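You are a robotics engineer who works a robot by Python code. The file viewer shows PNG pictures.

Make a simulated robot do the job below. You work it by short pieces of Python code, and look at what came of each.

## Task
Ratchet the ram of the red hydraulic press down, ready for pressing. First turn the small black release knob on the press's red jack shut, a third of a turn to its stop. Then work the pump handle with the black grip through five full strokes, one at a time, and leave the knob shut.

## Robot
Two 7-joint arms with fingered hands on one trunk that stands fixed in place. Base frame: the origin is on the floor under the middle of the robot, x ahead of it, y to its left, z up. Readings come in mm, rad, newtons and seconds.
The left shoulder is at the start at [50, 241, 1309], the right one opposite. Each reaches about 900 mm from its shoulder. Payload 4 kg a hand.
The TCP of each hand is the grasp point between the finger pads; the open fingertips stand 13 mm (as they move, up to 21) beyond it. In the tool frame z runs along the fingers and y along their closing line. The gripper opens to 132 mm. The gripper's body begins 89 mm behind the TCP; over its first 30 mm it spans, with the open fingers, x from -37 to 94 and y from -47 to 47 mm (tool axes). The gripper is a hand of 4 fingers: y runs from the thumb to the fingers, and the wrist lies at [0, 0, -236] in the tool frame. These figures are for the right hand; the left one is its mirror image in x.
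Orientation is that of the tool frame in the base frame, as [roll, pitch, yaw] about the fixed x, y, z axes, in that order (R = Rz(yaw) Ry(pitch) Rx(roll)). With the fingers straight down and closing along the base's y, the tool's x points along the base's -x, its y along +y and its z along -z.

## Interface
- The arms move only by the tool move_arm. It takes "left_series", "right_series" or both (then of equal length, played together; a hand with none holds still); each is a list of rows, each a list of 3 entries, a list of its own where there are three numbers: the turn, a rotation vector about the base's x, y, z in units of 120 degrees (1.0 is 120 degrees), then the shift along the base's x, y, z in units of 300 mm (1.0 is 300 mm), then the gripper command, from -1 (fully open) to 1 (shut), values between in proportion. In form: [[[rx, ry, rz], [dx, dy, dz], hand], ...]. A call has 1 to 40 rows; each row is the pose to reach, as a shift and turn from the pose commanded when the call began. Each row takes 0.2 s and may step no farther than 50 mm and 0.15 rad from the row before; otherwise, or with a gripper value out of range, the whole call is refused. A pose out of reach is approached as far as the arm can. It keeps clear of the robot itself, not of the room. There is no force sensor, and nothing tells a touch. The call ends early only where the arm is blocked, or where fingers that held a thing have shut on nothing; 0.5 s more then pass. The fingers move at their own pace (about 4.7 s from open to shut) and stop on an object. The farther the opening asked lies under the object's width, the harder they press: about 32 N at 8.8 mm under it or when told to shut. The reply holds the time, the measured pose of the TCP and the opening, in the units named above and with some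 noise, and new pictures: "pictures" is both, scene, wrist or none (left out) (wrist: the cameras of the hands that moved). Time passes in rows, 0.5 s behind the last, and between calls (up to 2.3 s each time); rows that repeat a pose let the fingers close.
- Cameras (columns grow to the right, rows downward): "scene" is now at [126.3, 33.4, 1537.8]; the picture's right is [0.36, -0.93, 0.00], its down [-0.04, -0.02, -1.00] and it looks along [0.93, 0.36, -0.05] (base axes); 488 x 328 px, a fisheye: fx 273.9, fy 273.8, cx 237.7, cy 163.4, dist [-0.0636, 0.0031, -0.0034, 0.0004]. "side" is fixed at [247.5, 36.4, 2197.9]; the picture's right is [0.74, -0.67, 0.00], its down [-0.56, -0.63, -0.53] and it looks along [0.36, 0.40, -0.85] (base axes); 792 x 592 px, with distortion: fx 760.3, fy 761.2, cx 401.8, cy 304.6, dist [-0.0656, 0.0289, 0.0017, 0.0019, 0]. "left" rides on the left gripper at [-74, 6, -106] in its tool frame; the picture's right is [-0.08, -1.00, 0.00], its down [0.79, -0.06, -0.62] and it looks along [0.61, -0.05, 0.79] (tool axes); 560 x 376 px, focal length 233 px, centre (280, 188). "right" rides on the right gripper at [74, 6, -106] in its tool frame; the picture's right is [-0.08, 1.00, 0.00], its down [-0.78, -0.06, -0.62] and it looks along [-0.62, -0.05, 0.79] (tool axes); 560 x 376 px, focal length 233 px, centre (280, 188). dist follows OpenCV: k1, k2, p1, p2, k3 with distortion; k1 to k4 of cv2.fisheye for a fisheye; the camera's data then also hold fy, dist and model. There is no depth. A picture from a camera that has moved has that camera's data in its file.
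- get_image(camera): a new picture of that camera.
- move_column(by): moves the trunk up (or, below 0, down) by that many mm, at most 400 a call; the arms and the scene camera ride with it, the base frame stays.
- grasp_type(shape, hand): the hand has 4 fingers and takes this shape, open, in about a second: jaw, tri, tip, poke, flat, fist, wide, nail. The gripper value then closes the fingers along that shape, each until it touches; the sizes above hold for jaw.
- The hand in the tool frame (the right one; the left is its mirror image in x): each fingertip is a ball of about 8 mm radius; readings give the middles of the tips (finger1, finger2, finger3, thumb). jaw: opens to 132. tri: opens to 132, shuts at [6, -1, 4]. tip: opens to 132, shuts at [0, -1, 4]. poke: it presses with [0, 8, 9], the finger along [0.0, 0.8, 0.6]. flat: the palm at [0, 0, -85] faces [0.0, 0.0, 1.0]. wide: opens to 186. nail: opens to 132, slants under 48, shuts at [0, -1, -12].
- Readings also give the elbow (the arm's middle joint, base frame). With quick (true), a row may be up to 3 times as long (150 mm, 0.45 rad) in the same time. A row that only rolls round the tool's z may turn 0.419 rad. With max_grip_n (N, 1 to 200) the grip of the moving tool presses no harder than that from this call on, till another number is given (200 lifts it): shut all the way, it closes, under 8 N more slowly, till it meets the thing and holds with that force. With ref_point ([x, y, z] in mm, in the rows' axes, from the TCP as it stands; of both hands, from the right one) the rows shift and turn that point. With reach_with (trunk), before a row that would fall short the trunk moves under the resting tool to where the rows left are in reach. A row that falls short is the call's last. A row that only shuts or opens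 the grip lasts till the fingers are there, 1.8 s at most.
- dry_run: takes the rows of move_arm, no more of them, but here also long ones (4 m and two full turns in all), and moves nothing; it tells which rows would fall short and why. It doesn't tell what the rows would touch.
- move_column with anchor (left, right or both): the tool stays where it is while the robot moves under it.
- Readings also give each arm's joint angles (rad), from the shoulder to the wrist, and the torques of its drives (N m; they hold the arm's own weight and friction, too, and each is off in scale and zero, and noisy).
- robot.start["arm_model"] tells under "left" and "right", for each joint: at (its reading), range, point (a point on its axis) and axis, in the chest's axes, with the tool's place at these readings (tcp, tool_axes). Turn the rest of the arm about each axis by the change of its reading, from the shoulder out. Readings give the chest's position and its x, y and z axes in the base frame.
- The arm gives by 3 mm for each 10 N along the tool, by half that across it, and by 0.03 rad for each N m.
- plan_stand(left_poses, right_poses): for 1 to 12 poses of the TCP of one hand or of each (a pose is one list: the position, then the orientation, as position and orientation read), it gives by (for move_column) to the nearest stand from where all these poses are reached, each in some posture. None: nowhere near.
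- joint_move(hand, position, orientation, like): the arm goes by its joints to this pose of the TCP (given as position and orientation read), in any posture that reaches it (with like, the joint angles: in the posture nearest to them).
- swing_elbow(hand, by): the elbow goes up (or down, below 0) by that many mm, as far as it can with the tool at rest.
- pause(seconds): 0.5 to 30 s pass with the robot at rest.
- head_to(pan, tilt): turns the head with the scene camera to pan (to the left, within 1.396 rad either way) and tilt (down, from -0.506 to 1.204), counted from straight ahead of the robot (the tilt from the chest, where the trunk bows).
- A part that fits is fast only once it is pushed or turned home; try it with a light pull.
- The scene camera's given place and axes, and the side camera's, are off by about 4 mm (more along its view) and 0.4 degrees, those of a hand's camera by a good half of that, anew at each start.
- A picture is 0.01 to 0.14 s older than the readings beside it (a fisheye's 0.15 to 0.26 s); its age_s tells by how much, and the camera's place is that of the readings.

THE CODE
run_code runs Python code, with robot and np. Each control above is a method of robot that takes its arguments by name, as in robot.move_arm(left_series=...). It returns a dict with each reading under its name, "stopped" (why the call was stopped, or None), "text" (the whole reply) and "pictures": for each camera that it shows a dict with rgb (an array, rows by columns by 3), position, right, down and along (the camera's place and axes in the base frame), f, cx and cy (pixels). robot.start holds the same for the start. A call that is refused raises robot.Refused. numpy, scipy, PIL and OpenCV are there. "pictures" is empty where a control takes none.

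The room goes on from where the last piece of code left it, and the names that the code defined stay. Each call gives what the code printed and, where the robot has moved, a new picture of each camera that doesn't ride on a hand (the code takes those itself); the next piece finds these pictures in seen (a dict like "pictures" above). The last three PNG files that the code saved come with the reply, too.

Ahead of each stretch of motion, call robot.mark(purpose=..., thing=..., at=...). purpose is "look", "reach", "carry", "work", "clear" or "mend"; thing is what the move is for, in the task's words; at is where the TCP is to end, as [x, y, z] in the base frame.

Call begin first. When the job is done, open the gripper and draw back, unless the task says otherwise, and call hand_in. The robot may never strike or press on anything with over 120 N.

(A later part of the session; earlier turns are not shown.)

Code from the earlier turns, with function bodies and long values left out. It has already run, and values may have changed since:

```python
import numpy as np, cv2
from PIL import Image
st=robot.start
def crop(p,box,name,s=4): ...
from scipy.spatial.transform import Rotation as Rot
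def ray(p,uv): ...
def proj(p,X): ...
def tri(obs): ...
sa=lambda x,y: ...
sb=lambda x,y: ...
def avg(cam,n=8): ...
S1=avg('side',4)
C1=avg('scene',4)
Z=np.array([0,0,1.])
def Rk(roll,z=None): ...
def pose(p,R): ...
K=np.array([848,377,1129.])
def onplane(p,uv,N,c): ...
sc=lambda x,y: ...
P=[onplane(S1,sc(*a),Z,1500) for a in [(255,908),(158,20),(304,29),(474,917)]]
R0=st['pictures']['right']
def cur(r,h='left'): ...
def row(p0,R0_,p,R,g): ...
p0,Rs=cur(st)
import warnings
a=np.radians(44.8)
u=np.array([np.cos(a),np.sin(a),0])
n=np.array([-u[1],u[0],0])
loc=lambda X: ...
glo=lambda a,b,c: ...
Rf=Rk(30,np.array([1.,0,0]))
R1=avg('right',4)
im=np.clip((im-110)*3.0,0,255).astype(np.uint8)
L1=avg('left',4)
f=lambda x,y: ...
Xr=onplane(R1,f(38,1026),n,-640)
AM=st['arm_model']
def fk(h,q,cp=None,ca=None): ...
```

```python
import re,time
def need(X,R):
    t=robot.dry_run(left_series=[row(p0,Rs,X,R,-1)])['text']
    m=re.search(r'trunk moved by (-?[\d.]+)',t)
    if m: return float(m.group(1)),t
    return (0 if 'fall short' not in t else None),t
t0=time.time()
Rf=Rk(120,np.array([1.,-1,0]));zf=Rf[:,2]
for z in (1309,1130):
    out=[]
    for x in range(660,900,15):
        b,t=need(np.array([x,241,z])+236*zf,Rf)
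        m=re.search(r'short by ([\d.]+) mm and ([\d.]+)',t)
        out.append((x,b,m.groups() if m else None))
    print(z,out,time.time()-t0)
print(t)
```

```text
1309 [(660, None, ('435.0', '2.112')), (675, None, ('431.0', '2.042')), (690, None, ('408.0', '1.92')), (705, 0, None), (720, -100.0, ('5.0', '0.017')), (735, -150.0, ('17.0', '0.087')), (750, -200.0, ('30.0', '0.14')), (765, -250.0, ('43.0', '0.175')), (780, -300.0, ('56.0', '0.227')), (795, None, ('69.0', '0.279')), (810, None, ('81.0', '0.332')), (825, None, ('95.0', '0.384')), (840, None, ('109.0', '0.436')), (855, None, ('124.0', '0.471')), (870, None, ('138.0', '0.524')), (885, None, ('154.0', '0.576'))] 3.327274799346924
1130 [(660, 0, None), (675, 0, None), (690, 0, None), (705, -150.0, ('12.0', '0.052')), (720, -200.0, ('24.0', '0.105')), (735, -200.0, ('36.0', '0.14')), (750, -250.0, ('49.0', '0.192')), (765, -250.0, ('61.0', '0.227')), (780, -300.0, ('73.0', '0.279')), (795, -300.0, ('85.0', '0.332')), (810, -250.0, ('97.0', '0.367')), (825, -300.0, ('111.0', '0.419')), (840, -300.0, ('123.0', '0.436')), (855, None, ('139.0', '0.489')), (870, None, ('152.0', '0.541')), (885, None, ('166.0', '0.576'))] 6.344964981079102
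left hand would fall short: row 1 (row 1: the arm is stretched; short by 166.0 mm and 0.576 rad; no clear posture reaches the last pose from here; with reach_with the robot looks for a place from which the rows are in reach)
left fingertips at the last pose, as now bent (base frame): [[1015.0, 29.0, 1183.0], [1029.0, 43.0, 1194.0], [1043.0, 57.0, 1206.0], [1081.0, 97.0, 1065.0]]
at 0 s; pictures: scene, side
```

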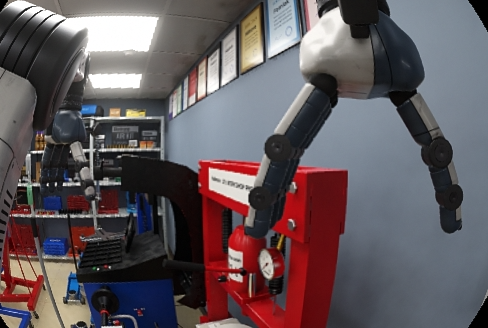

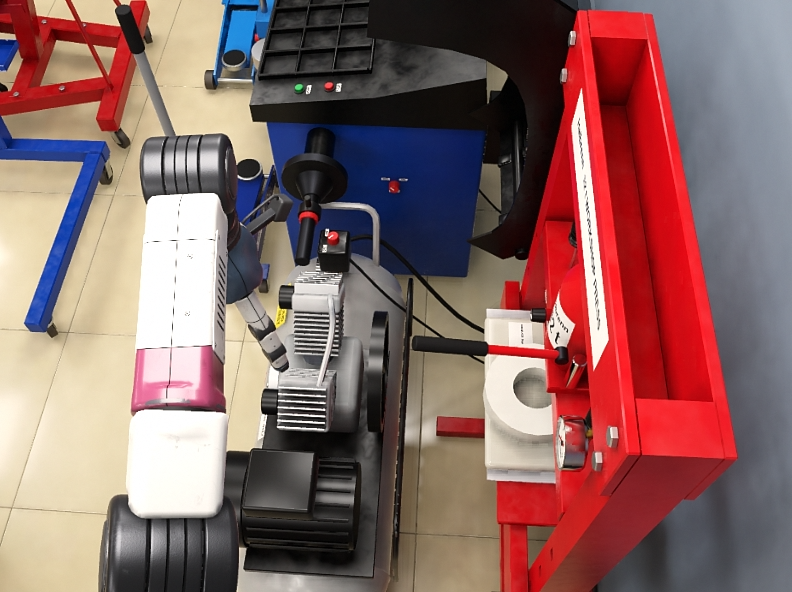

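```python
robot.mark(purpose='reach',thing='small black release knob',at=[848,377,1129])
r=robot.move_column(by=-100);print(r['text'])
for h in('left','right'):
    o=fk(h,r[h+'_joint angles'],r['chest position'],r['chest axes']);print(o[0],o[2][1],[loc(o[2][i]) for i in (1,3,5)])
```

```text
clock: 1.8
left_position: [406.6, 490.0, 1366.2]
left_orientation: [3.141, 0.003, -3.141]
left_grip_width: 131.9
left_shape: jaw
left_fingertips: [[-22.4, 74.1, 4.9], [-0.5, 74.0, 5.1], [22.6, 74.0, 4.8], [0.5, -75.6, 3.7]]
left_joint angles: [2.915, 0.026, -0.84, 1.211, 0.202, -1.707, 0.778]
left_joint torques: [7.78, -6.29, -0.43, -8.26, 0.03, 0.19, -0.2]
left_elbow: [185.1, 273.3, 1530.0]
right_position: [317.3, 10.5, 1390.9]
right_orientation: [3.139, 0.004, -3.141]
right_grip_width: 132.0
right_shape: jaw
right_fingertips: [[22.8, 74.0, 4.8], [0.1, 74.1, 5.3], [-23.1, 73.9, 5.0], [0.3, -75.2, 5.2]]
right_joint angles: [2.964, 0.117, 1.138, 1.372, -0.279, -1.759, -0.501]
right_joint torques: [6.78, 4.69, 1.3, -5.92, -0.06, 0.15, 0.02]
right_elbow: [163.0, -252.3, 1540.1]
trunk travel left (down, up): [-219.0, 132.0]
chest position: [46.2, -0.2, 1208.6]
chest axes: [[0.9979, 0.0, -0.0654], [0.0, 1.0, 0.0], [0.0654, 0.0, 0.9979]]
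head pan, tilt: [0.37, 0.045]
[ 406.477  489.474 1366.91 ] [  66.158  241.    1207.292] [array([ 216.761,  124.389, 1207.292]), array([ 322.788,   63.573, 1529.421]), array([ 632.378,   61.17 , 1603.218])]
[ 316.744   10.357 1391.461] [  66.158 -241.4   1207.292] [array([-123.155, -217.908, 1207.292]), array([ -64.52 , -293.991, 1538.186]), array([ 230.577, -215.139, 1627.865])]
at 2 s; pictures: scene, side
```

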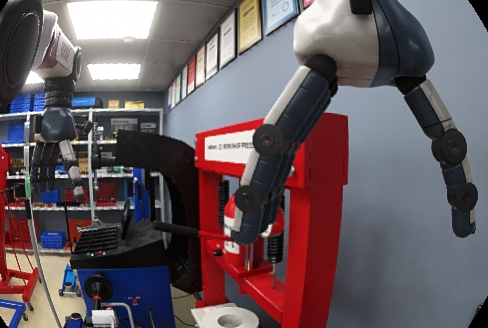

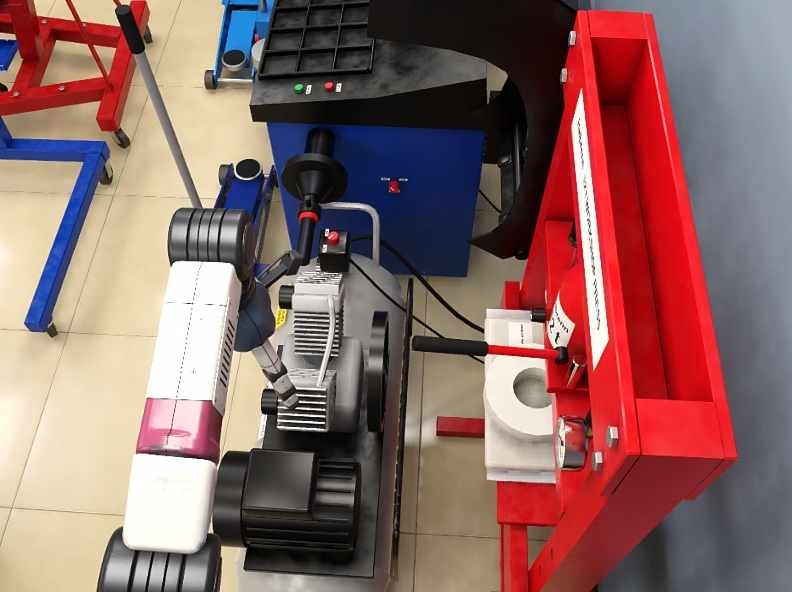

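```python
r=robot.move_column(by=-70);print(r['text'])
for h in('left','right'):
    o=fk(h,r[h+'_joint angles'],r['chest position'],r['chest axes']);print(o[0],o[2][1],[loc(o[2][i]) for i in (1,3,5)])
```

```text
clock: 3.2
left_position: [405.6, 490.5, 1296.3]
left_orientation: [3.138, 0.006, -3.141]
left_grip_width: 131.9
left_shape: jaw
left_fingertips: [[-22.4, 74.1, 4.9], [-0.5, 74.0, 5.1], [22.6, 74.0, 4.8], [0.5, -75.6, 3.7]]
left_joint angles: [2.962, -0.12, -1.169, 1.325, 0.41, -1.745, 0.515]
left_joint torques: [7.6, -4.63, -1.9, -7.81, 0.07, 0.18, -0.14]
left_elbow: [242.9, 227.3, 1448.0]
right_position: [314.9, 9.9, 1321.7]
right_orientation: [3.14, 0.007, 3.141]
right_grip_width: 132.0
right_shape: jaw
right_fingertips: [[22.8, 74.0, 4.8], [0.1, 74.1, 5.3], [-23.1, 73.9, 5.0], [0.3, -75.2, 5.2]]
right_joint angles: [2.964, 0.201, 1.461, 1.452, -0.426, -1.819, -0.229]
right_joint torques: [6.7, 3.89, 2.01, -5.49, -0.07, 0.19, -0.01]
right_elbow: [235.7, -283.3, 1451.0]
trunk travel left (down, up): [-149.0, 202.0]
chest position: [82.4, 0.7, 1138.4]
chest axes: [[0.9787, 0.0, -0.2053], [0.0, 1.0, -0.0001], [0.2053, 0.0001, 0.9787]]
head pan, tilt: [0.37, 0.045]
[ 404.85   490.967 1296.572] [ 101.974  241.9   1134.27 ] [array([ 242.809,   99.791, 1134.27 ]), array([ 333.325,   -8.766, 1448.469]), array([ 631.628,   63.259, 1532.867])]
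[ 315.115   10.472 1319.983] [ 101.974 -240.5   1134.318] [array([ -97.107, -242.506, 1134.318]), array([ -31.212, -362.763, 1450.392]), array([ 229.215, -213.477, 1556.375])]
at 3 s; pictures: scene, side
```

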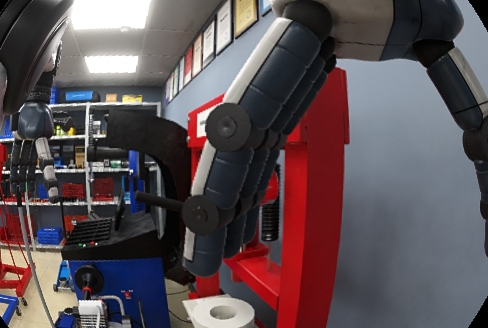

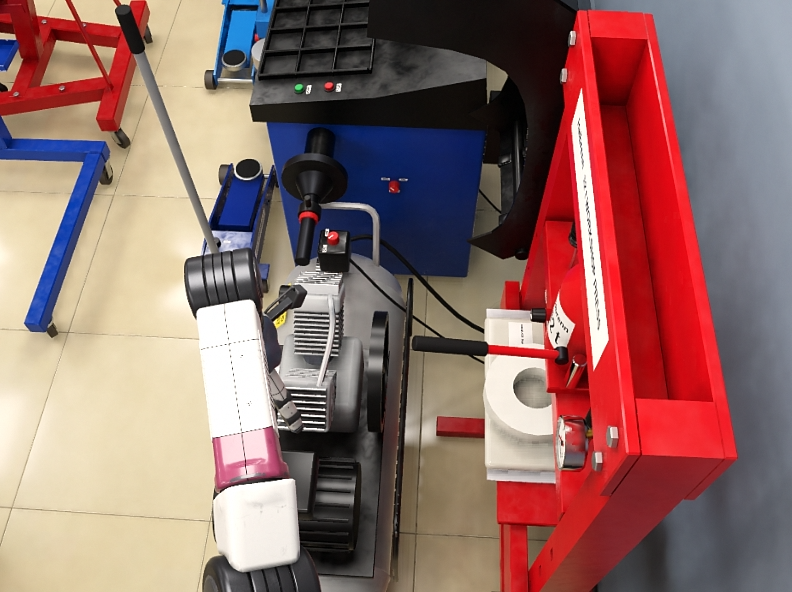

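```python
from scipy.spatial.transform import Slerp
from scipy.optimize import least_squares
gv=lambda w:float(np.clip(1-2*w/132,-1,1))
ss=lambda t:(lambda s:s*s*(3-2*s))(np.clip(t,0,1))
def slerp(Ra,Rb,t): return Rot.from_rotvec(Rot.from_matrix(Rb@Ra.T).as_rotvec()*t).as_matrix()@Ra
PV=np.array([784.7,277.5,1204.3]);TP=np.array([608.1,412.3,1274.3])
def segd(X,A,B):
    t=np.clip((X-A)@(B-A)/((B-A)@(B-A)),0,1);return np.linalg.norm(X-(A+t[:,None]*(B-A)),axis=1)
HP=np.array([[x,y,z] for x in(-40,0,40) for y in(-85,0,111) for z in(-40,13)]+[[x,y,z] for x in(-100,0,40) for y in(-47,0,47) for z in(-90,-130)]+[[x,y,z] for x in(-55,55) for y in(-55,55) for z in(-180,-236)])
pL,RL=cur(r);pR,RR=cur(r,'right')
sh=fk('left',r['left_joint angles'],r['chest position'],r['chest axes'])[2][1]
Rt=Rk(-60);pt=K+n*85
w0=pL-236*RL[:,2]-sh;w1=pt-236*Rt[:,2]-sh
N=22;path=[]
for i in range(1,N+1):
    t=i/N;s=ss(t)
    d=(1-s)*w0/np.linalg.norm(w0)+s*w1/np.linalg.norm(w1);d/=np.linalg.norm(d)
    s2=ss(t/0.6)
    w=sh+d*((1-s2)*np.linalg.norm(w0)+s2*np.linalg.norm(w1))
    R_=slerp(RL,Rt,ss((t-0.15)/0.85));path.append((w+236*R_[:,2],R_))
pp,Rp=pL,RL
for p_,R_ in path:
    print(loc(p_).round(),round(segd(HP@R_.T+p_,PV,TP).min()),round(np.linalg.norm(p_-pp)),round(Rot.from_matrix(R_@Rp.T).magnitude(),3));pp,Rp=p_,R_
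rowsL=[row(pL,RL,p_,R_,gv(132-(132-52)*min(1,(i+1)/18))) for i,(p_,R_) in enumerate(path)]
rowsR=[row(pR,RR,pR+np.array([35,-10,75])*ss((i+1)/12),RR,-1) for i in range(N)]
print(robot.dry_run(left_series=rowsL,right_series=rowsR)['text'])
print(robot.dry_run(left_series=rowsL+[row(pL,RL,K,Rk(a_),0.3) for a_ in(-60,0,65)])['text'])
```

```text
[ 636.   62. 1295.] 154 3 0.0
[ 643.   60. 1293.] 149 8 0.0
[ 655.   58. 1288.] 141 13 0.0
[ 670.   53. 1282.] 131 17 0.007
[ 687.   42. 1272.] 111 23 0.03
[ 707.   25. 1260.] 87 28 0.053
[ 727.    4. 1245.] 62 33 0.072
[ 748.  -22. 1229.] 40 37 0.089
[ 769.  -51. 1212.] 27 39 0.102
[ 789.  -81. 1194.] 25 40 0.113
[ 807. -111. 1178.] 37 39 0.12
[ 822. -139. 1163.] 49 36 0.125
[ 834. -165. 1150.] 57 31 0.127
[ 842. -188. 1140.] 64 26 0.126
[ 849. -206. 1133.] 70 21 0.122
[ 854. -221. 1129.] 73 16 0.115
[ 859. -231. 1127.] 72 11 0.106
[ 862. -238. 1127.] 71 8 0.093
[ 864. -242. 1127.] 70 5 0.077
[ 866. -244. 1128.] 70 3 0.059
[ 867. -245. 1129.] 70 2 0.037
[ 867. -245. 1129.] 70 0 0.013
right hand would fall short: row 9, 10, 11, 12, 13, 14, 15, 16, 17, 18, 19, 20, 21, 22 (row 9: joint 1, 6 at its end (1 is at the shoulder); short by 9.0 mm and 0.0 rad; the last pose is in reach with the trunk moved by 50.0 mm; with reach_with the robot looks for a place from which the rows are in reach)
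left fingertips at the last pose, as now bent (base frame): [[835.0, 473.0, 1075.0], [820.0, 459.0, 1064.0], [806.0, 445.0, 1052.0], [766.0, 407.0, 1194.0]]
right fingertips at the last pose, as now bent (base frame): [[331.0, 74.0, 1389.0], [354.0, 74.0, 1389.0], [377.0, 74.0, 1389.0], [354.0, -75.0, 1390.0]]
every row is in reach
left fingertips at the last pose, as now bent (base frame): [[862.0, 379.0, 1205.0], [876.0, 394.0, 1195.0], [891.0, 409.0, 1185.0], [830.0, 351.0, 1059.0]]
at 3 s; pictures: scene, side
```

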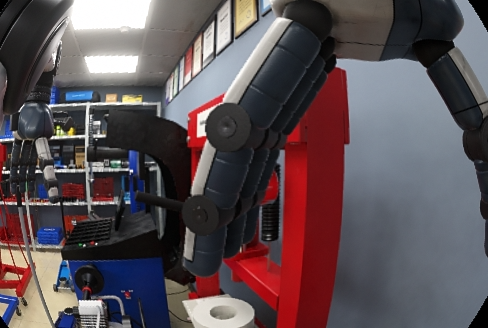

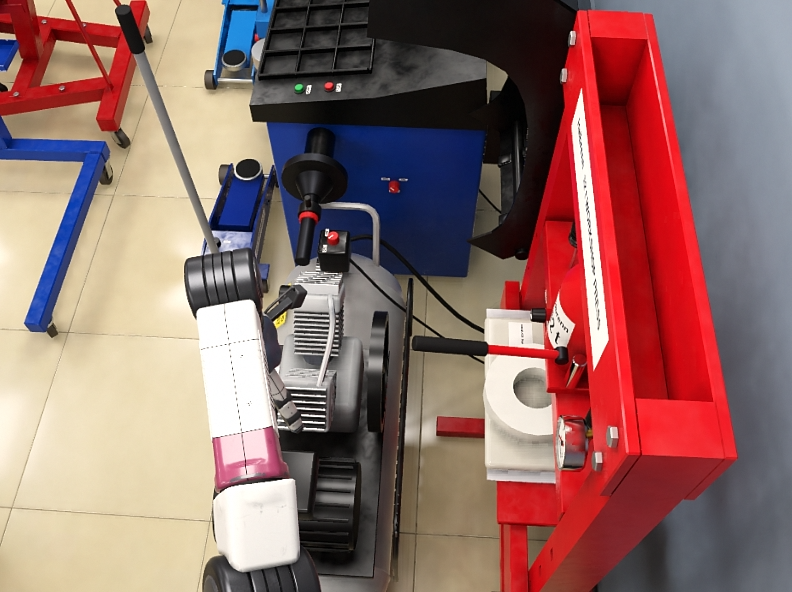

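```python
N=24;path=[]
def tz(t,a=0.25):
    t=np.clip(t,0,1);v=1/(1-a)
    return 0.5*v*t*t/a if t<a else (1-0.5*v*(1-t)**2/a if t>1-a else v*(t-a/2))
for i in range(1,N+1):
    t=i/N;s=tz(t/0.85)
    d=(1-s)*w0/np.linalg.norm(w0)+s*w1/np.linalg.norm(w1)+n*0.05*np.sin(np.pi*s);d/=np.linalg.norm(d)
    s2=ss(t/0.5)
    w=sh+d*((1-s2)*np.linalg.norm(w0)+s2*np.linalg.norm(w1))
    R_=slerp(RL,Rt,tz((t-0.25)/0.75));path.append((w+236*R_[:,2],R_))
pp,Rp=pL,RL
for p_,R_ in path:
    print(loc(p_).round(),round(segd(HP@R_.T+p_,PV,TP).min()),round(np.linalg.norm(p_-pp)),round(Rot.from_matrix(R_@Rp.T).magnitude(),3));pp,Rp=p_,R_
rowsL=[row(pL,RL,p_,R_,gv(132-(132-52)*min(1,(i+1)/18))) for i,(p_,R_) in enumerate(path)]
rowsR=[row(pR,RR,pR+np.array([45,-5,50])*ss((i+1)/10),RR,-1) for i in range(N)]
print(robot.dry_run(left_series=rowsL,right_series=rowsR)['text'])
```

```text
[ 636.   62. 1296.] 154 3 0.0
[ 645.   62. 1293.] 150 9 0.0
[ 658.   62. 1288.] 143 15 0.0
[ 677.   63. 1279.] 134 21 0.0
[ 701.   63. 1265.] 124 27 0.0
[ 727.   63. 1247.] 114 32 0.0
[ 752.   59. 1226.] 107 33 0.013
[ 775.   48. 1202.] 104 35 0.039
[ 796.   30. 1177.] 104 37 0.065
[ 814.    5. 1152.] 109 40 0.091
[ 828.  -26. 1128.] 118 42 0.114
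[ 838.  -58. 1105.] 126 40 0.118
[ 845.  -90. 1085.] 135 38 0.118
[ 850. -121. 1067.] 142 36 0.118
[ 854. -150. 1052.] 147 33 0.118
[ 856. -177. 1042.] 149 29 0.118
[ 857. -200. 1040.] 146 23 0.118
[ 859. -218. 1047.] 139 19 0.118
[ 860. -231. 1061.] 124 20 0.118
[ 862. -240. 1081.] 108 22 0.114
[ 864. -243. 1102.] 89 21 0.091
[ 866. -245. 1117.] 78 15 0.065
[ 867. -245. 1126.] 72 9 0.039
[ 867. -245. 1129.] 70 3 0.013
every row is in reach
left fingertips at the last pose, as now bent (base frame): [[835.0, 473.0, 1075.0], [820.0, 459.0, 1064.0], [806.0, 445.0, 1052.0], [766.0, 407.0, 1194.0]]
right fingertips at the last pose, as now bent (base frame): [[341.0, 79.0, 1364.0], [364.0, 79.0, 1364.0], [387.0, 79.0, 1364.0], [364.0, -70.0, 1365.0]]
at 3 s; pictures: scene, side
```

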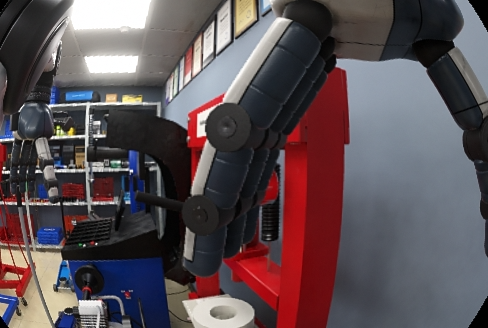

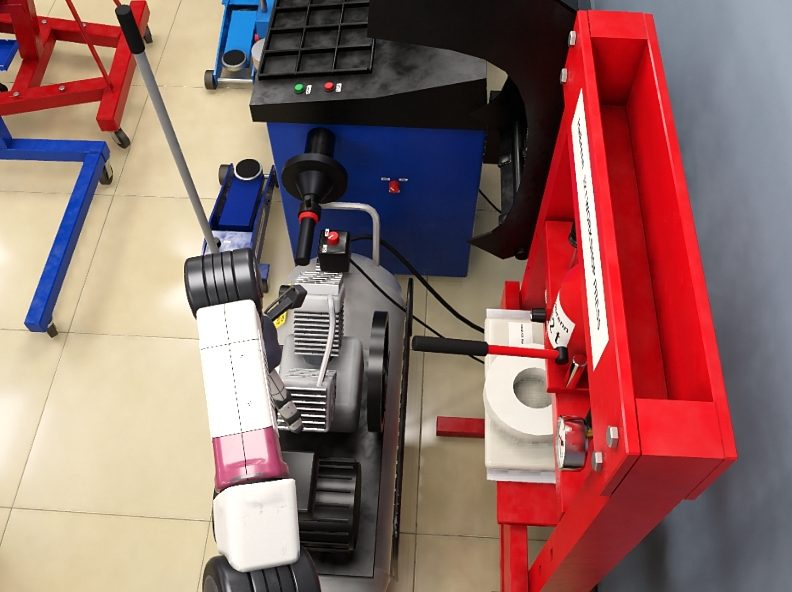

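```python
print('ring',loc(tri([(S1,sa(535,750)),(seen['scene'],(224,312))])[0]))
N=22;path=[]
for i in range(1,N+1):
    t=i/N;s=tz(t,0.2);s=s+0.08*np.sin(np.pi*s)
    d=(1-s)*w0/np.linalg.norm(w0)+s*w1/np.linalg.norm(w1)+n*0.07*np.sin(np.pi*s);d/=np.linalg.norm(d)
    s2=ss(t/0.6)
    w=sh+d*((1-s2)*np.linalg.norm(w0)+s2*np.linalg.norm(w1))
    R_=slerp(RL,Rt,tz((t-0.2)/0.8,0.2));path.append((w+236*R_[:,2],R_))
pp,Rp=pL,RL
for p_,R_ in path:
    print(loc(p_).round(),round(segd(HP@R_.T+p_,PV,TP).min()),round(np.linalg.norm(p_-pp)),round(Rot.from_matrix(R_@Rp.T).magnitude(),3));pp,Rp=p_,R_
rowsL=[row(pL,RL,p_,R_,gv(132-(132-52)*min(1,(i+1)/18))) for i,(p_,R_) in enumerate(path)]
rowsR=[row(pR,RR,pR+np.array([45,-5,50])*ss((i+1)/10),RR,-1) for i in range(N)]
print(robot.dry_run(left_series=rowsL,right_series=rowsR)['text'])
```

```text
ring [ 871.891 -372.662  853.664]
[ 637.   63. 1295.] 154 3 0.0
[ 646.   64. 1291.] 149 10 0.0
[ 661.   65. 1282.] 141 18 0.0
[ 683.   68. 1269.] 131 25 0.0
[ 708.   69. 1249.] 124 32 0.006
[ 733.   63. 1228.] 114 33 0.035
[ 756.   48. 1206.] 101 35 0.067
[ 776.   24. 1185.] 90 38 0.099
[ 795.   -4. 1166.] 86 39 0.113
[ 812.  -33. 1149.] 91 37 0.113
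[ 826.  -62. 1135.] 95 36 0.113
[ 837.  -91. 1122.] 101 33 0.113
[ 845. -119. 1112.] 106 30 0.113
[ 850. -145. 1106.] 107 27 0.113
[ 854. -168. 1102.] 108 24 0.113
[ 857. -190. 1101.] 105 22 0.113
[ 860. -209. 1103.] 101 19 0.113
[ 862. -224. 1107.] 91 16 0.113
[ 865. -235. 1116.] 81 14 0.108
[ 866. -241. 1123.] 75 10 0.08
[ 867. -244. 1127.] 71 5 0.048
[ 867. -245. 1129.] 70 2 0.016
every row is in reach
left fingertips at the last pose, as now bent (base frame): [[835.0, 473.0, 1075.0], [820.0, 459.0, 1064.0], [806.0, 445.0, 1052.0], [766.0, 407.0, 1194.0]]
right fingertips at the last pose, as now bent (base frame): [[341.0, 79.0, 1364.0], [364.0, 79.0, 1364.0], [387.0, 79.0, 1364.0], [364.0, -70.0, 1365.0]]
at 3 s; pictures: scene, side
```

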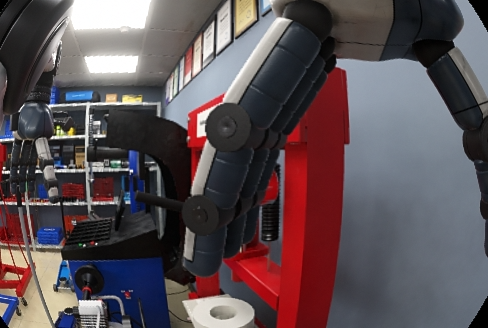

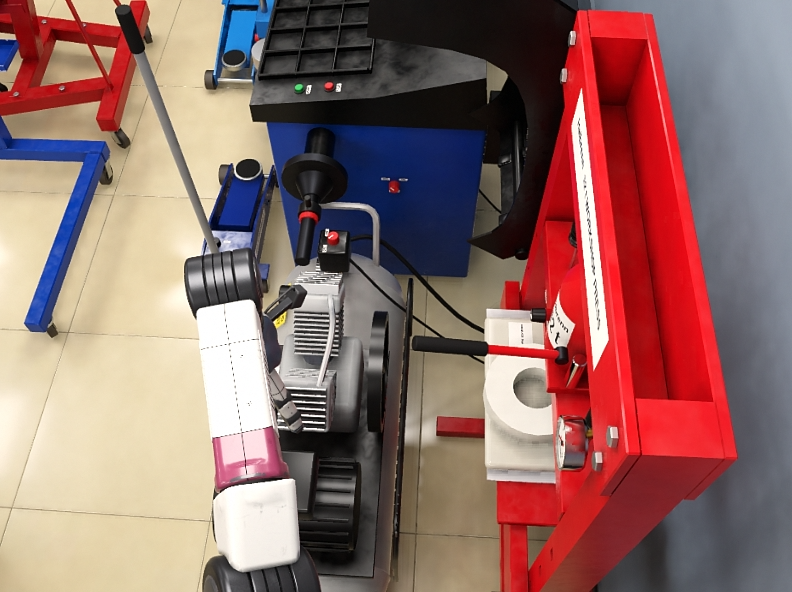

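```python
robot.mark(purpose='reach',thing='small black release knob',at=[848,377,1129])
r=robot.grasp_type(shape='tip',hand='left')
r=robot.move_arm(left_series=rowsL,right_series=rowsR,pictures='wrist');print(r['text'])
cmd=[pt.copy(),Rt.copy()]
L2=avg('left',4);crop(L2,(0,0,560,376),'a.png',2)
print(proj(L2,K),cur(r)[0]-pt,Rot.from_matrix(cur(r)[1]@Rt.T).as_rotvec())
```

```text
clock: 9.0
left_position: [790.5, 435.0, 1128.1]
left_orientation: [-1.568, 0.523, -2.366]
left_grip_width: 51.8
left_shape: tip
left_fingertips: [[-22.7, 102.2, -12.0], [0.6, 33.2, 4.8], [23.0, 100.5, -9.5], [0.2, -35.6, 4.4]]
left_joint angles: [2.218, 0.597, -0.164, 0.763, 1.56, -1.388, 0.635]
left_joint torques: [16.9, -6.8, 2.59, -8.8, 0.8, -0.22, -0.27]
left_elbow: [370.7, 439.3, 1226.1]
right_position: [363.7, 6.0, 1369.7]
right_orientation: [3.14, 0.003, 3.141]
right_grip_width: 132.0
right_shape: jaw
right_fingertips: [[22.8, 74.0, 4.8], [0.1, 74.1, 5.3], [-23.1, 73.9, 5.0], [0.3, -75.2, 5.2]]
right_joint angles: [2.927, 0.103, 1.436, 1.117, -0.487, -2.012, -0.37]
right_joint torques: [9.56, 3.82, 2.65, -4.9, 0.04, 0.09, 0.03]
right_elbow: [253.4, -246.0, 1446.1]
left joints allow a turn about the tool's z of: [3.665, -2.269]
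right joints allow a turn about the tool's z of: [3.316, -2.618]
trunk travel left (down, up): [-149.0, 202.0]
chest position: [85.0, -0.2, 1137.3]
chest axes: [[0.9775, 0.0, -0.2108], [0.0, 1.0, -0.0002], [0.2108, 0.0001, 0.9775]]
head pan, tilt: [0.37, 0.045]
[[279.128 117.721]] [ 2.394 -2.314 -0.9  ] [-0.002 -0.001 -0.008]
at 9 s; pictures: scene, side, a.png
```

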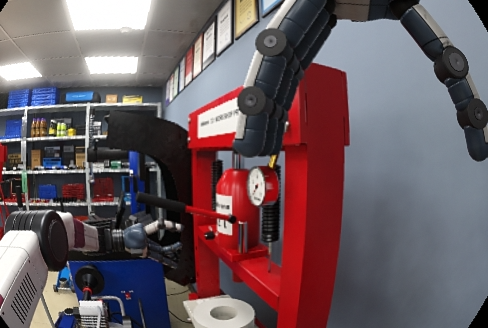

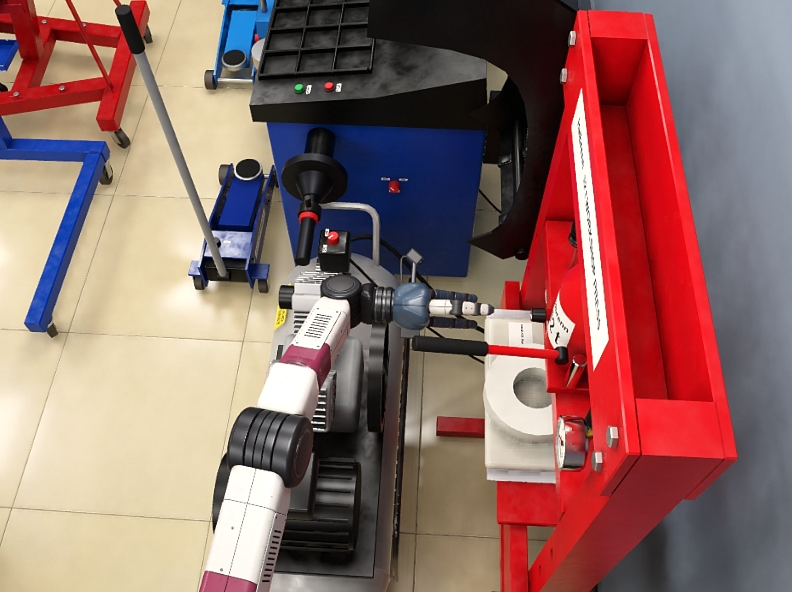

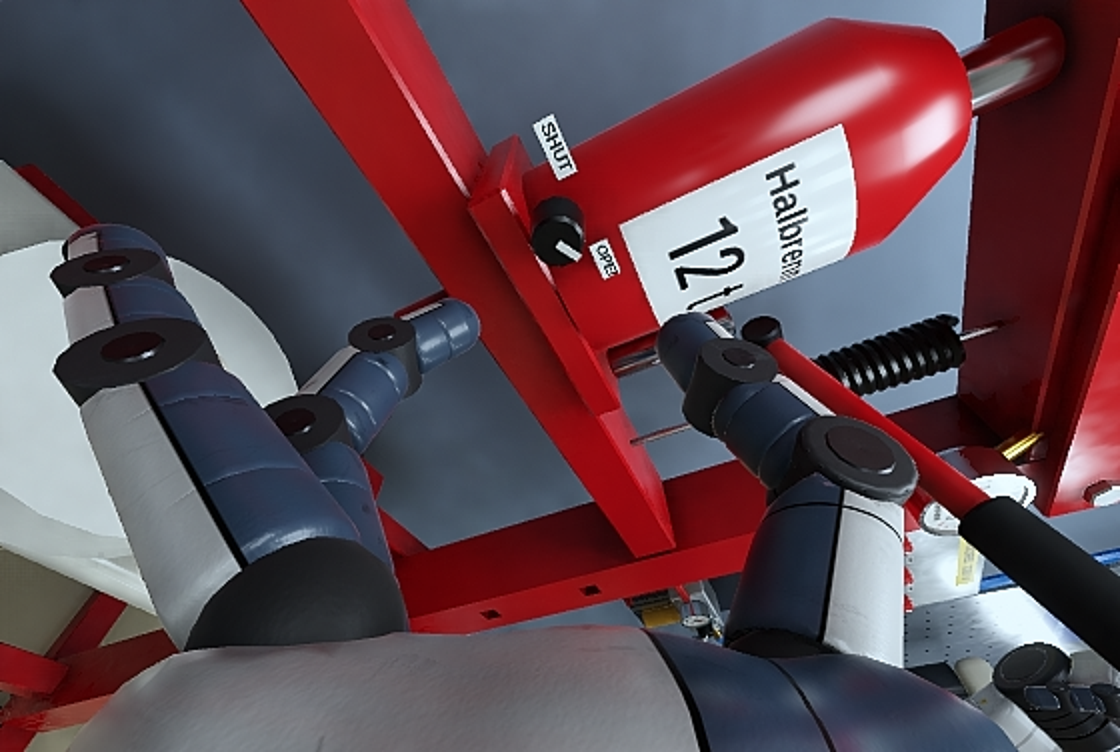

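```python
def rect(p,c,half,s,name=None,e1=-u,e2=-Z):
    m=int(2*half*s);g=(np.arange(m)+.5)/s-half;A,B=np.meshgrid(g,g)
    X=c+A.reshape(-1,1)*e1+B.reshape(-1,1)*e2
    uv=proj(p,X).reshape(m,m,2).astype(np.float32)
    im=cv2.remap(p['rgb'],uv[...,0],uv[...,1],cv2.INTER_CUBIC)
    if name: Image.fromarray(im).save(name)
    return im
C2=avg('scene',4);S2=avg('side',4)
crop(L2,(245,80,325,160),'a.png',12)
rect(L2,K-n*15,70,6,'b.png')
crop(C2,(120,170,290,290),'c.png',7)
print(L2['position'],loc(L2['position']),C2['position'])
```

```text
[ 763.4  557.7 1160.3] [ 934.661 -142.19  1160.3  ] [ 203.6   33.6 1362.4]
at 9 s; pictures: a.png, b.png, c.png
```

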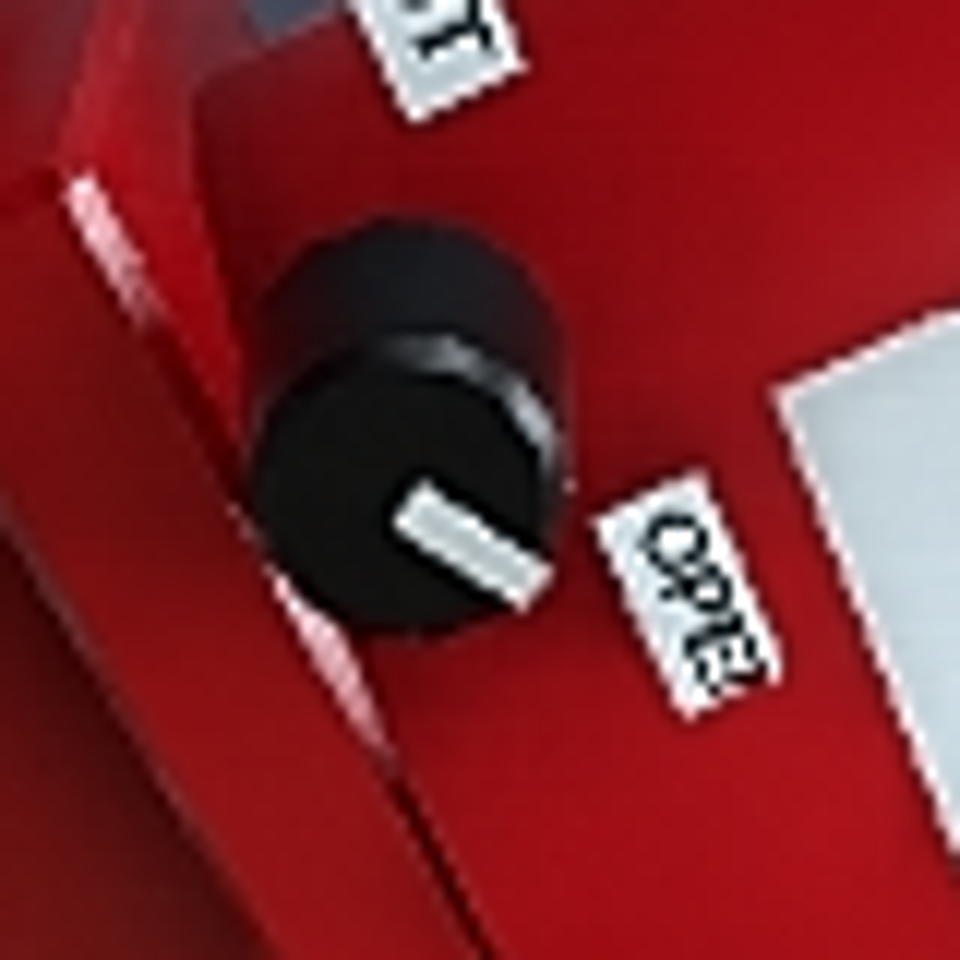

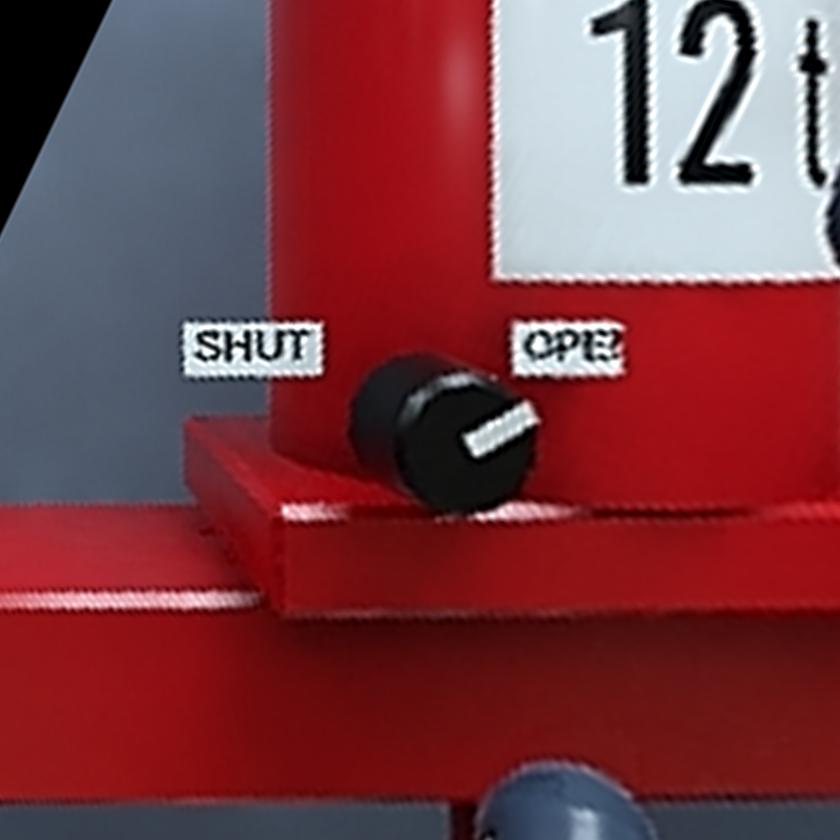

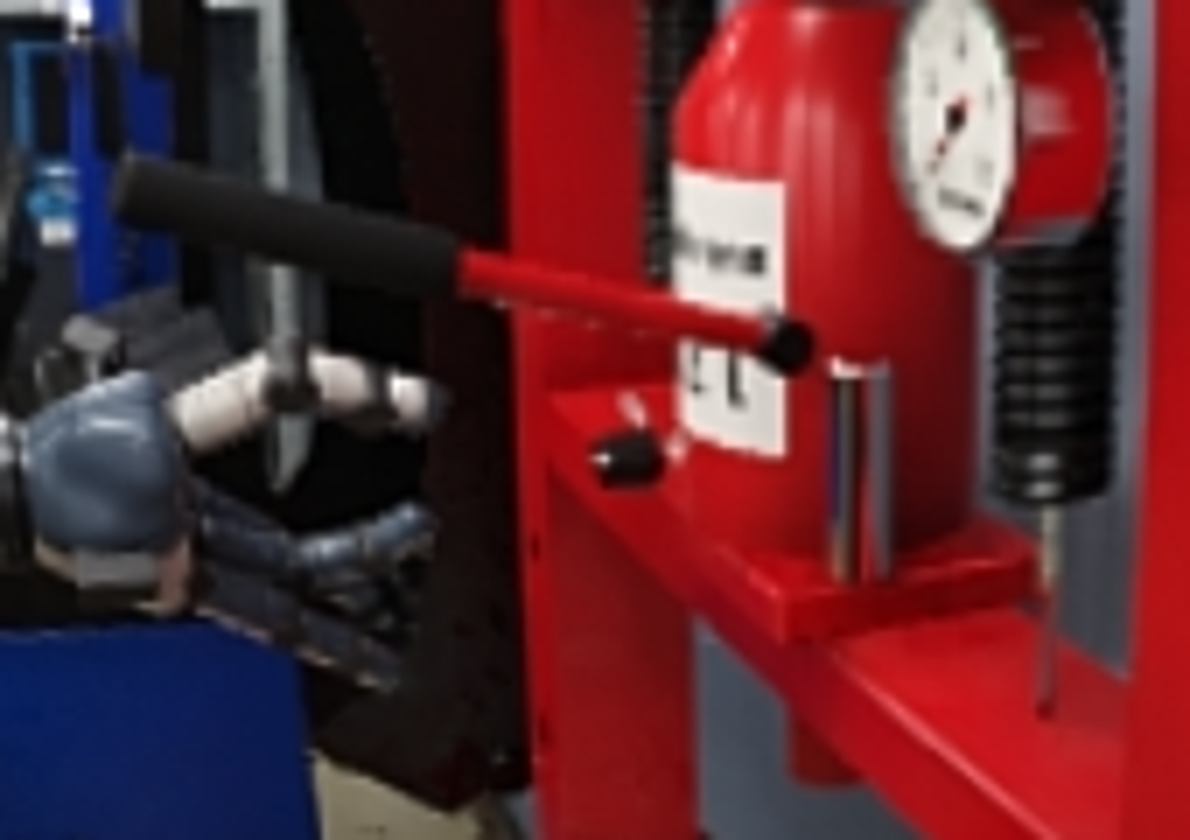

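```python
def cp(x0,y0,s): return lambda x,y:(x0+(x+.5)/s-.5,y0+(y+.5)/s-.5)
la=cp(245,80,12);s10=cp(500,270,10);c7=cp(120,170,7);l2=cp(0,0,2)
obs={'knobface':[(L2,la(405,492)),(S1,s10(313,447)),(C2,c7(597,461))],
'pivot':[(L2,l2(762,331)),(S1,s10(618,855)),(C2,c7(783,344))],
'gripend':[(L2,l2(985,522)),(S1,sa(350,595)),(C2,c7(452,268))],
'shut':[(L2,l2(555,147)),(S1,s10(459,266)),(C2,c7(632,407))],
'plate':[(L2,l2(597,415)),(S1,sa(588,770)),(C2,c7(781,640))]}
for k,o in obs.items():
    for sel in([0,1,2],[0,1],[0,2],[1,2]):
        X,e=tri([o[i] for i in sel]);print(k,sel,loc(X),e)
X,e=tri([(S1,sa(55,573)),(C2,c7(127,187)),(C1,sb(70,565))]);print('tip',loc(X),e)
pm,Rm=cur(r);tips=np.array(r['left_fingertips'])@Rm.T+pm
def overlay(p,box,s,pts,name):
    im=np.array(Image.fromarray(p['rgb']).crop(box).resize(((box[2]-box[0])*s,(box[3]-box[1])*s),Image.BICUBIC))
    for q in proj(p,pts):
        cv2.drawMarker(im,(int((q[0]-box[0]+.5)*s),int((q[1]-box[1]+.5)*s)),(0,255,0),cv2.MARKER_CROSS,10,1)
    Image.fromarray(im).save(name)
overlay(S2,(450,280,570,370),9,tips,'a.png');overlay(C2,(150,205,230,280),11,tips,'b.png');overlay(L2,(180,90,400,230),5,tips,'c.png')
```

```text
knobface [0, 1, 2] [ 868.235 -324.539 1128.923] [0.9, 1.5, 1.4]
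knobface [0, 1] [ 868.639 -323.244 1128.967] [0.8, 0.8]
knobface [0, 2] [ 867.283 -325.602 1128.666] [0.6, 0.6]
knobface [1, 2] [ 869.177 -324.885 1128.785] [1.3, 1.3]
pivot [0, 1, 2] [ 757.276 -358.393 1200.987] [2.6, 3.6, 2.0]
pivot [0, 1] [ 758.466 -356.705 1200.538] [2.8, 2.8]
pivot [0, 2] [ 757.973 -360.785 1201.561] [0.9, 0.9]
pivot [1, 2] [ 754.042 -356.843 1201.973] [2.2, 2.2]
gripend [0, 1, 2] [ 738.16  -241.135 1238.552] [2.2, 1.2, 1.7]
gripend [0, 1] [ 739.994 -240.097 1236.244] [1.0, 1.0]
gripend [0, 2] [ 734.126 -241.803 1239.337] [1.4, 1.4]
gripend [1, 2] [ 738.55 -241.46 1239.81] [0.9, 0.9]
shut [0, 1, 2] [ 896.16  -348.166 1141.655] [1.5, 2.2, 1.8]
shut [0, 1] [ 896.546 -346.473 1141.645] [1.5, 1.5]
shut [0, 2] [ 894.942 -349.571 1141.271] [0.8, 0.8]
shut [1, 2] [ 897.814 -348.659 1141.44 ] [1.8, 1.8]
plate [0, 1, 2] [ 745.013 -352.229 1096.13 ] [1.8, 2.7, 1.9]
plate [0, 1] [ 745.962 -350.769 1096.824] [1.9, 1.9]
plate [0, 2] [ 744.613 -354.258 1096.117] [0.9, 0.9]
plate [1, 2] [ 743.978 -351.425 1096.01 ] [2.1, 2.1]
tip [ 723.189 -138.138 1272.654] [3.4, 3.3, 0.8]
at 9 s; pictures: a.png, b.png, c.png
```

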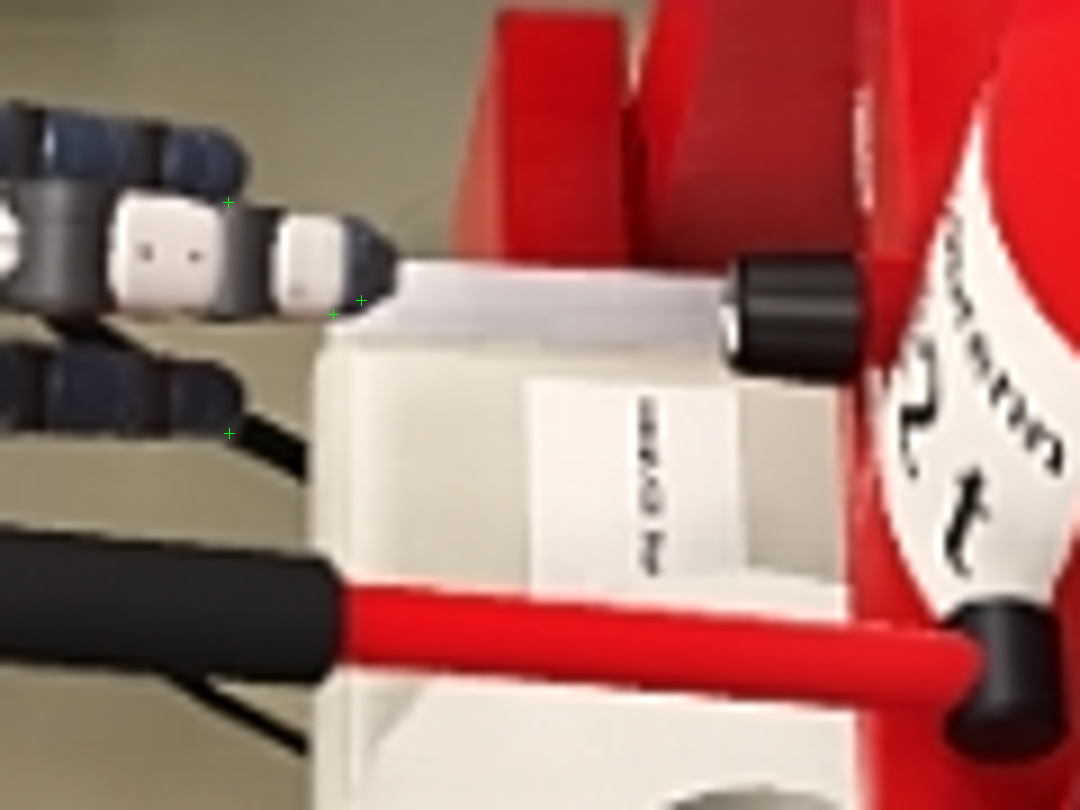

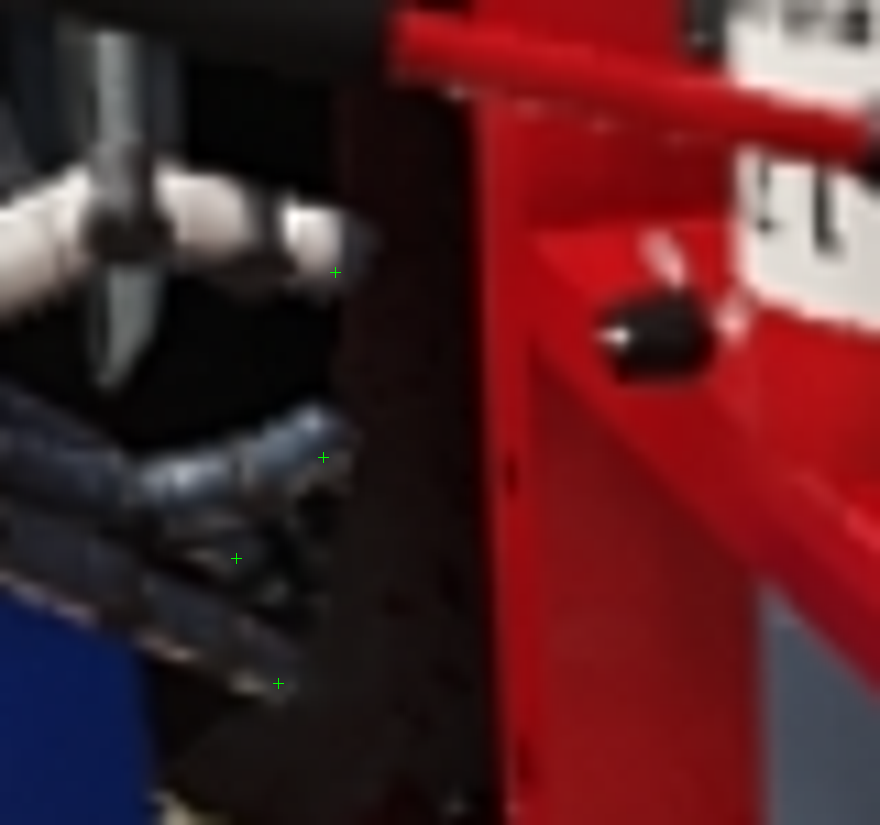

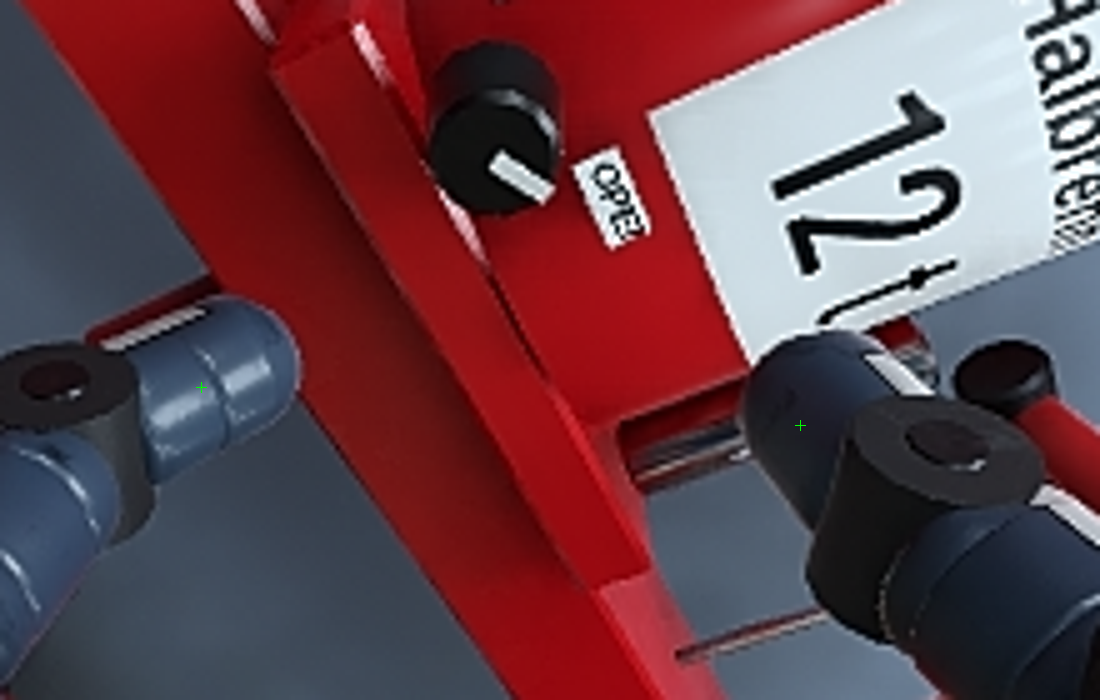

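```python
def adj(p,x):
    q=dict(p);A=np.stack([p['right'],p['down'],p['along']],1)
    q['position']=np.array(p['position'])+A@x[:3];B=A@Rot.from_rotvec(x[3:6]).as_matrix()
    q['right'],q['down'],q['along']=B.T;return q
camof=lambda p:{376:0,592:1,328:2}[p['rgb'].shape[0]]
a9=cp(450,280,9);b11=cp(150,205,11);c5=cp(180,90,5)
known=[(L2,c5(230,364),tips[1]),(L2,c5(820,407),tips[3]),
(S2,a9(208,163),tips[0]),(S2,a9(205,399),tips[2]),(S2,a9(350,264),tips[3]),
(C2,b11(340,250),tips[3]),(C2,b11(324,436),tips[1])]
def bundle():
    ks=list(obs);X0=np.concatenate([tri(obs[k])[0] for k in ks])
    sig=np.array([2.3,2.3,3]+[0.0045]*3+([4,4,6]+[0.007]*3)*2)
    def res(v):
        c=(v[:18]*sig).reshape(3,6);e=list(v[:18])
        for p,uv,X in known: e+=list((proj(adj(p,c[camof(p)]),X)[0]-uv)/(1.0 if camof(p)==0 else 0.6))
        for i,k in enumerate(ks):
            for p,uv in obs[k]: e+=list((proj(adj(p,c[camof(p)]),v[18+3*i:21+3*i])[0]-uv)/(0.5 if k in('knobface','shut') else 1.3))
        return np.array(e)
    s=least_squares(res,np.r_[np.zeros(18),X0],diff_step=None);cov=np.linalg.inv(s.jac.T@s.jac)
    c=(s.x[:18]*sig).reshape(3,6);print(c,'cost',s.cost)
    out={k:s.x[18+3*i:21+3*i] for i,k in enumerate(ks)}
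    for i,k in enumerate(ks): print(k,loc(out[k]),np.sqrt(np.diag(cov))[18+3*i:21+3*i])
    return c,out
obs['tip']=[(S1,sa(55,573)),(C2,c7(127,187)),(C1,sb(70,565))]
cal,PT=bundle()
print('dia',27.0/233*((PT['knobface']-L2['position'])@L2['along']))
r=robot.get_image(camera='left');print(r['text'])
```

```text
[[-2.39   2.007 -1.221 -0.003 -0.003 -0.001]
 [-1.531  0.725  3.366 -0.005  0.004 -0.006]
 [-0.011  1.085 -4.528 -0.003  0.001 -0.003]] cost 10.634275762083048
knobface [ 865.784 -326.779 1124.16 ] [0.676 0.889 0.62 ]
pivot [ 754.651 -360.056 1198.374] [1.405 1.927 1.481]
gripend [ 732.606 -241.274 1236.105] [1.46  2.157 1.561]
shut [ 894.205 -350.1   1136.877] [0.823 0.91  0.659]
plate [ 741.76  -354.302 1092.021] [1.512 1.923 1.646]
tip [ 718.623 -138.22  1268.932] [2.541 2.449 2.926]
dia 22.361756612441177
taken
at 9 s; pictures: none, as the robot has not moved
```

```python
cmd=[pm.copy(),Rt.copy()]
def go(ps,**kw):
    global cmd,r
    rows=[row(cmd[0],cmd[1],p_,R_,g) for p_,R_,g in ps]
    r=robot.move_arm(left_series=rows,**kw)
    if r['stopped']: print('STOPPED',r['text']);cmd=list(cur(r))
    else: cmd=[ps[-1][0].copy(),ps[-1][1].copy()]
    return r
def rep():
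    p_,R_=cur(r)
    print('t',r['clock'],'loc',loc(p_).round(1),'err',loc(p_-cmd[0]).round(1),'rot',loc(Rot.from_matrix(R_@cmd[1].T).as_rotvec()),'w',r['left_grip_width'],'\n q',r['left_joint angles'],'tau',r['left_joint torques'],'\n tips',r['left_fingertips'],'chest',r['chest position'],'elbow',loc(np.array(r['left_elbow'])).round())
KC=glo(865.8,-337.3,1124.2);off=np.array([0.4,-1.2,4.6])
Rg=Rk(0);pg=KC-Rg@off
N=9
ps=[(cmd[0]+(pg-cmd[0])*tz((i+1)/N),slerp(Rt,Rg,tz((i+1)/N,0.15)),gv(52-10*(i+1)/N)) for i in range(N)]
robot.mark(purpose='reach',thing='small black release knob',at=list(map(float,pg)))
go(ps);rep()
L3=avg('left',4);C3=avg('scene',3);S3=avg('side',3)
pm,Rm=cur(r);tips3=np.array(r['left_fingertips'])@Rm.T+pm
pts=np.vstack([tips3,PT['knobface'],KC])
overlay(adj(L3,cal[0]),(190,100,370,240),6,pts,'a.png');overlay(adj(S3,cal[1]),(480,280,580,360),9,pts,'b.png');overlay(adj(C3,cal[2]),(165,205,235,265),12,pts,'c.png')
```

```text
t 11.3 loc [ 867.4 -331.4 1123.4] err [ 0.4  1.3 -1.2] rot [ 0.006 -0.001 -0.006] w 42.1 
 q [2.028, 0.473, -0.099, 0.487, 1.628, -1.283, -0.279] tau [19.08, -3.33, 2.1, -9.02, 0.97, -0.1, -0.16] 
 tips [[-23.2, 100.2, -10.4], [0.3, 29.3, 4.5], [23.2, 97.2, -6.7], [0.1, -31.5, 4.3]] chest [84.8, 0.5, 1138.2] elbow [ 571.   -2. 1179.]
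at 11 s; pictures: scene, side, a.png, b.png, c.png
```

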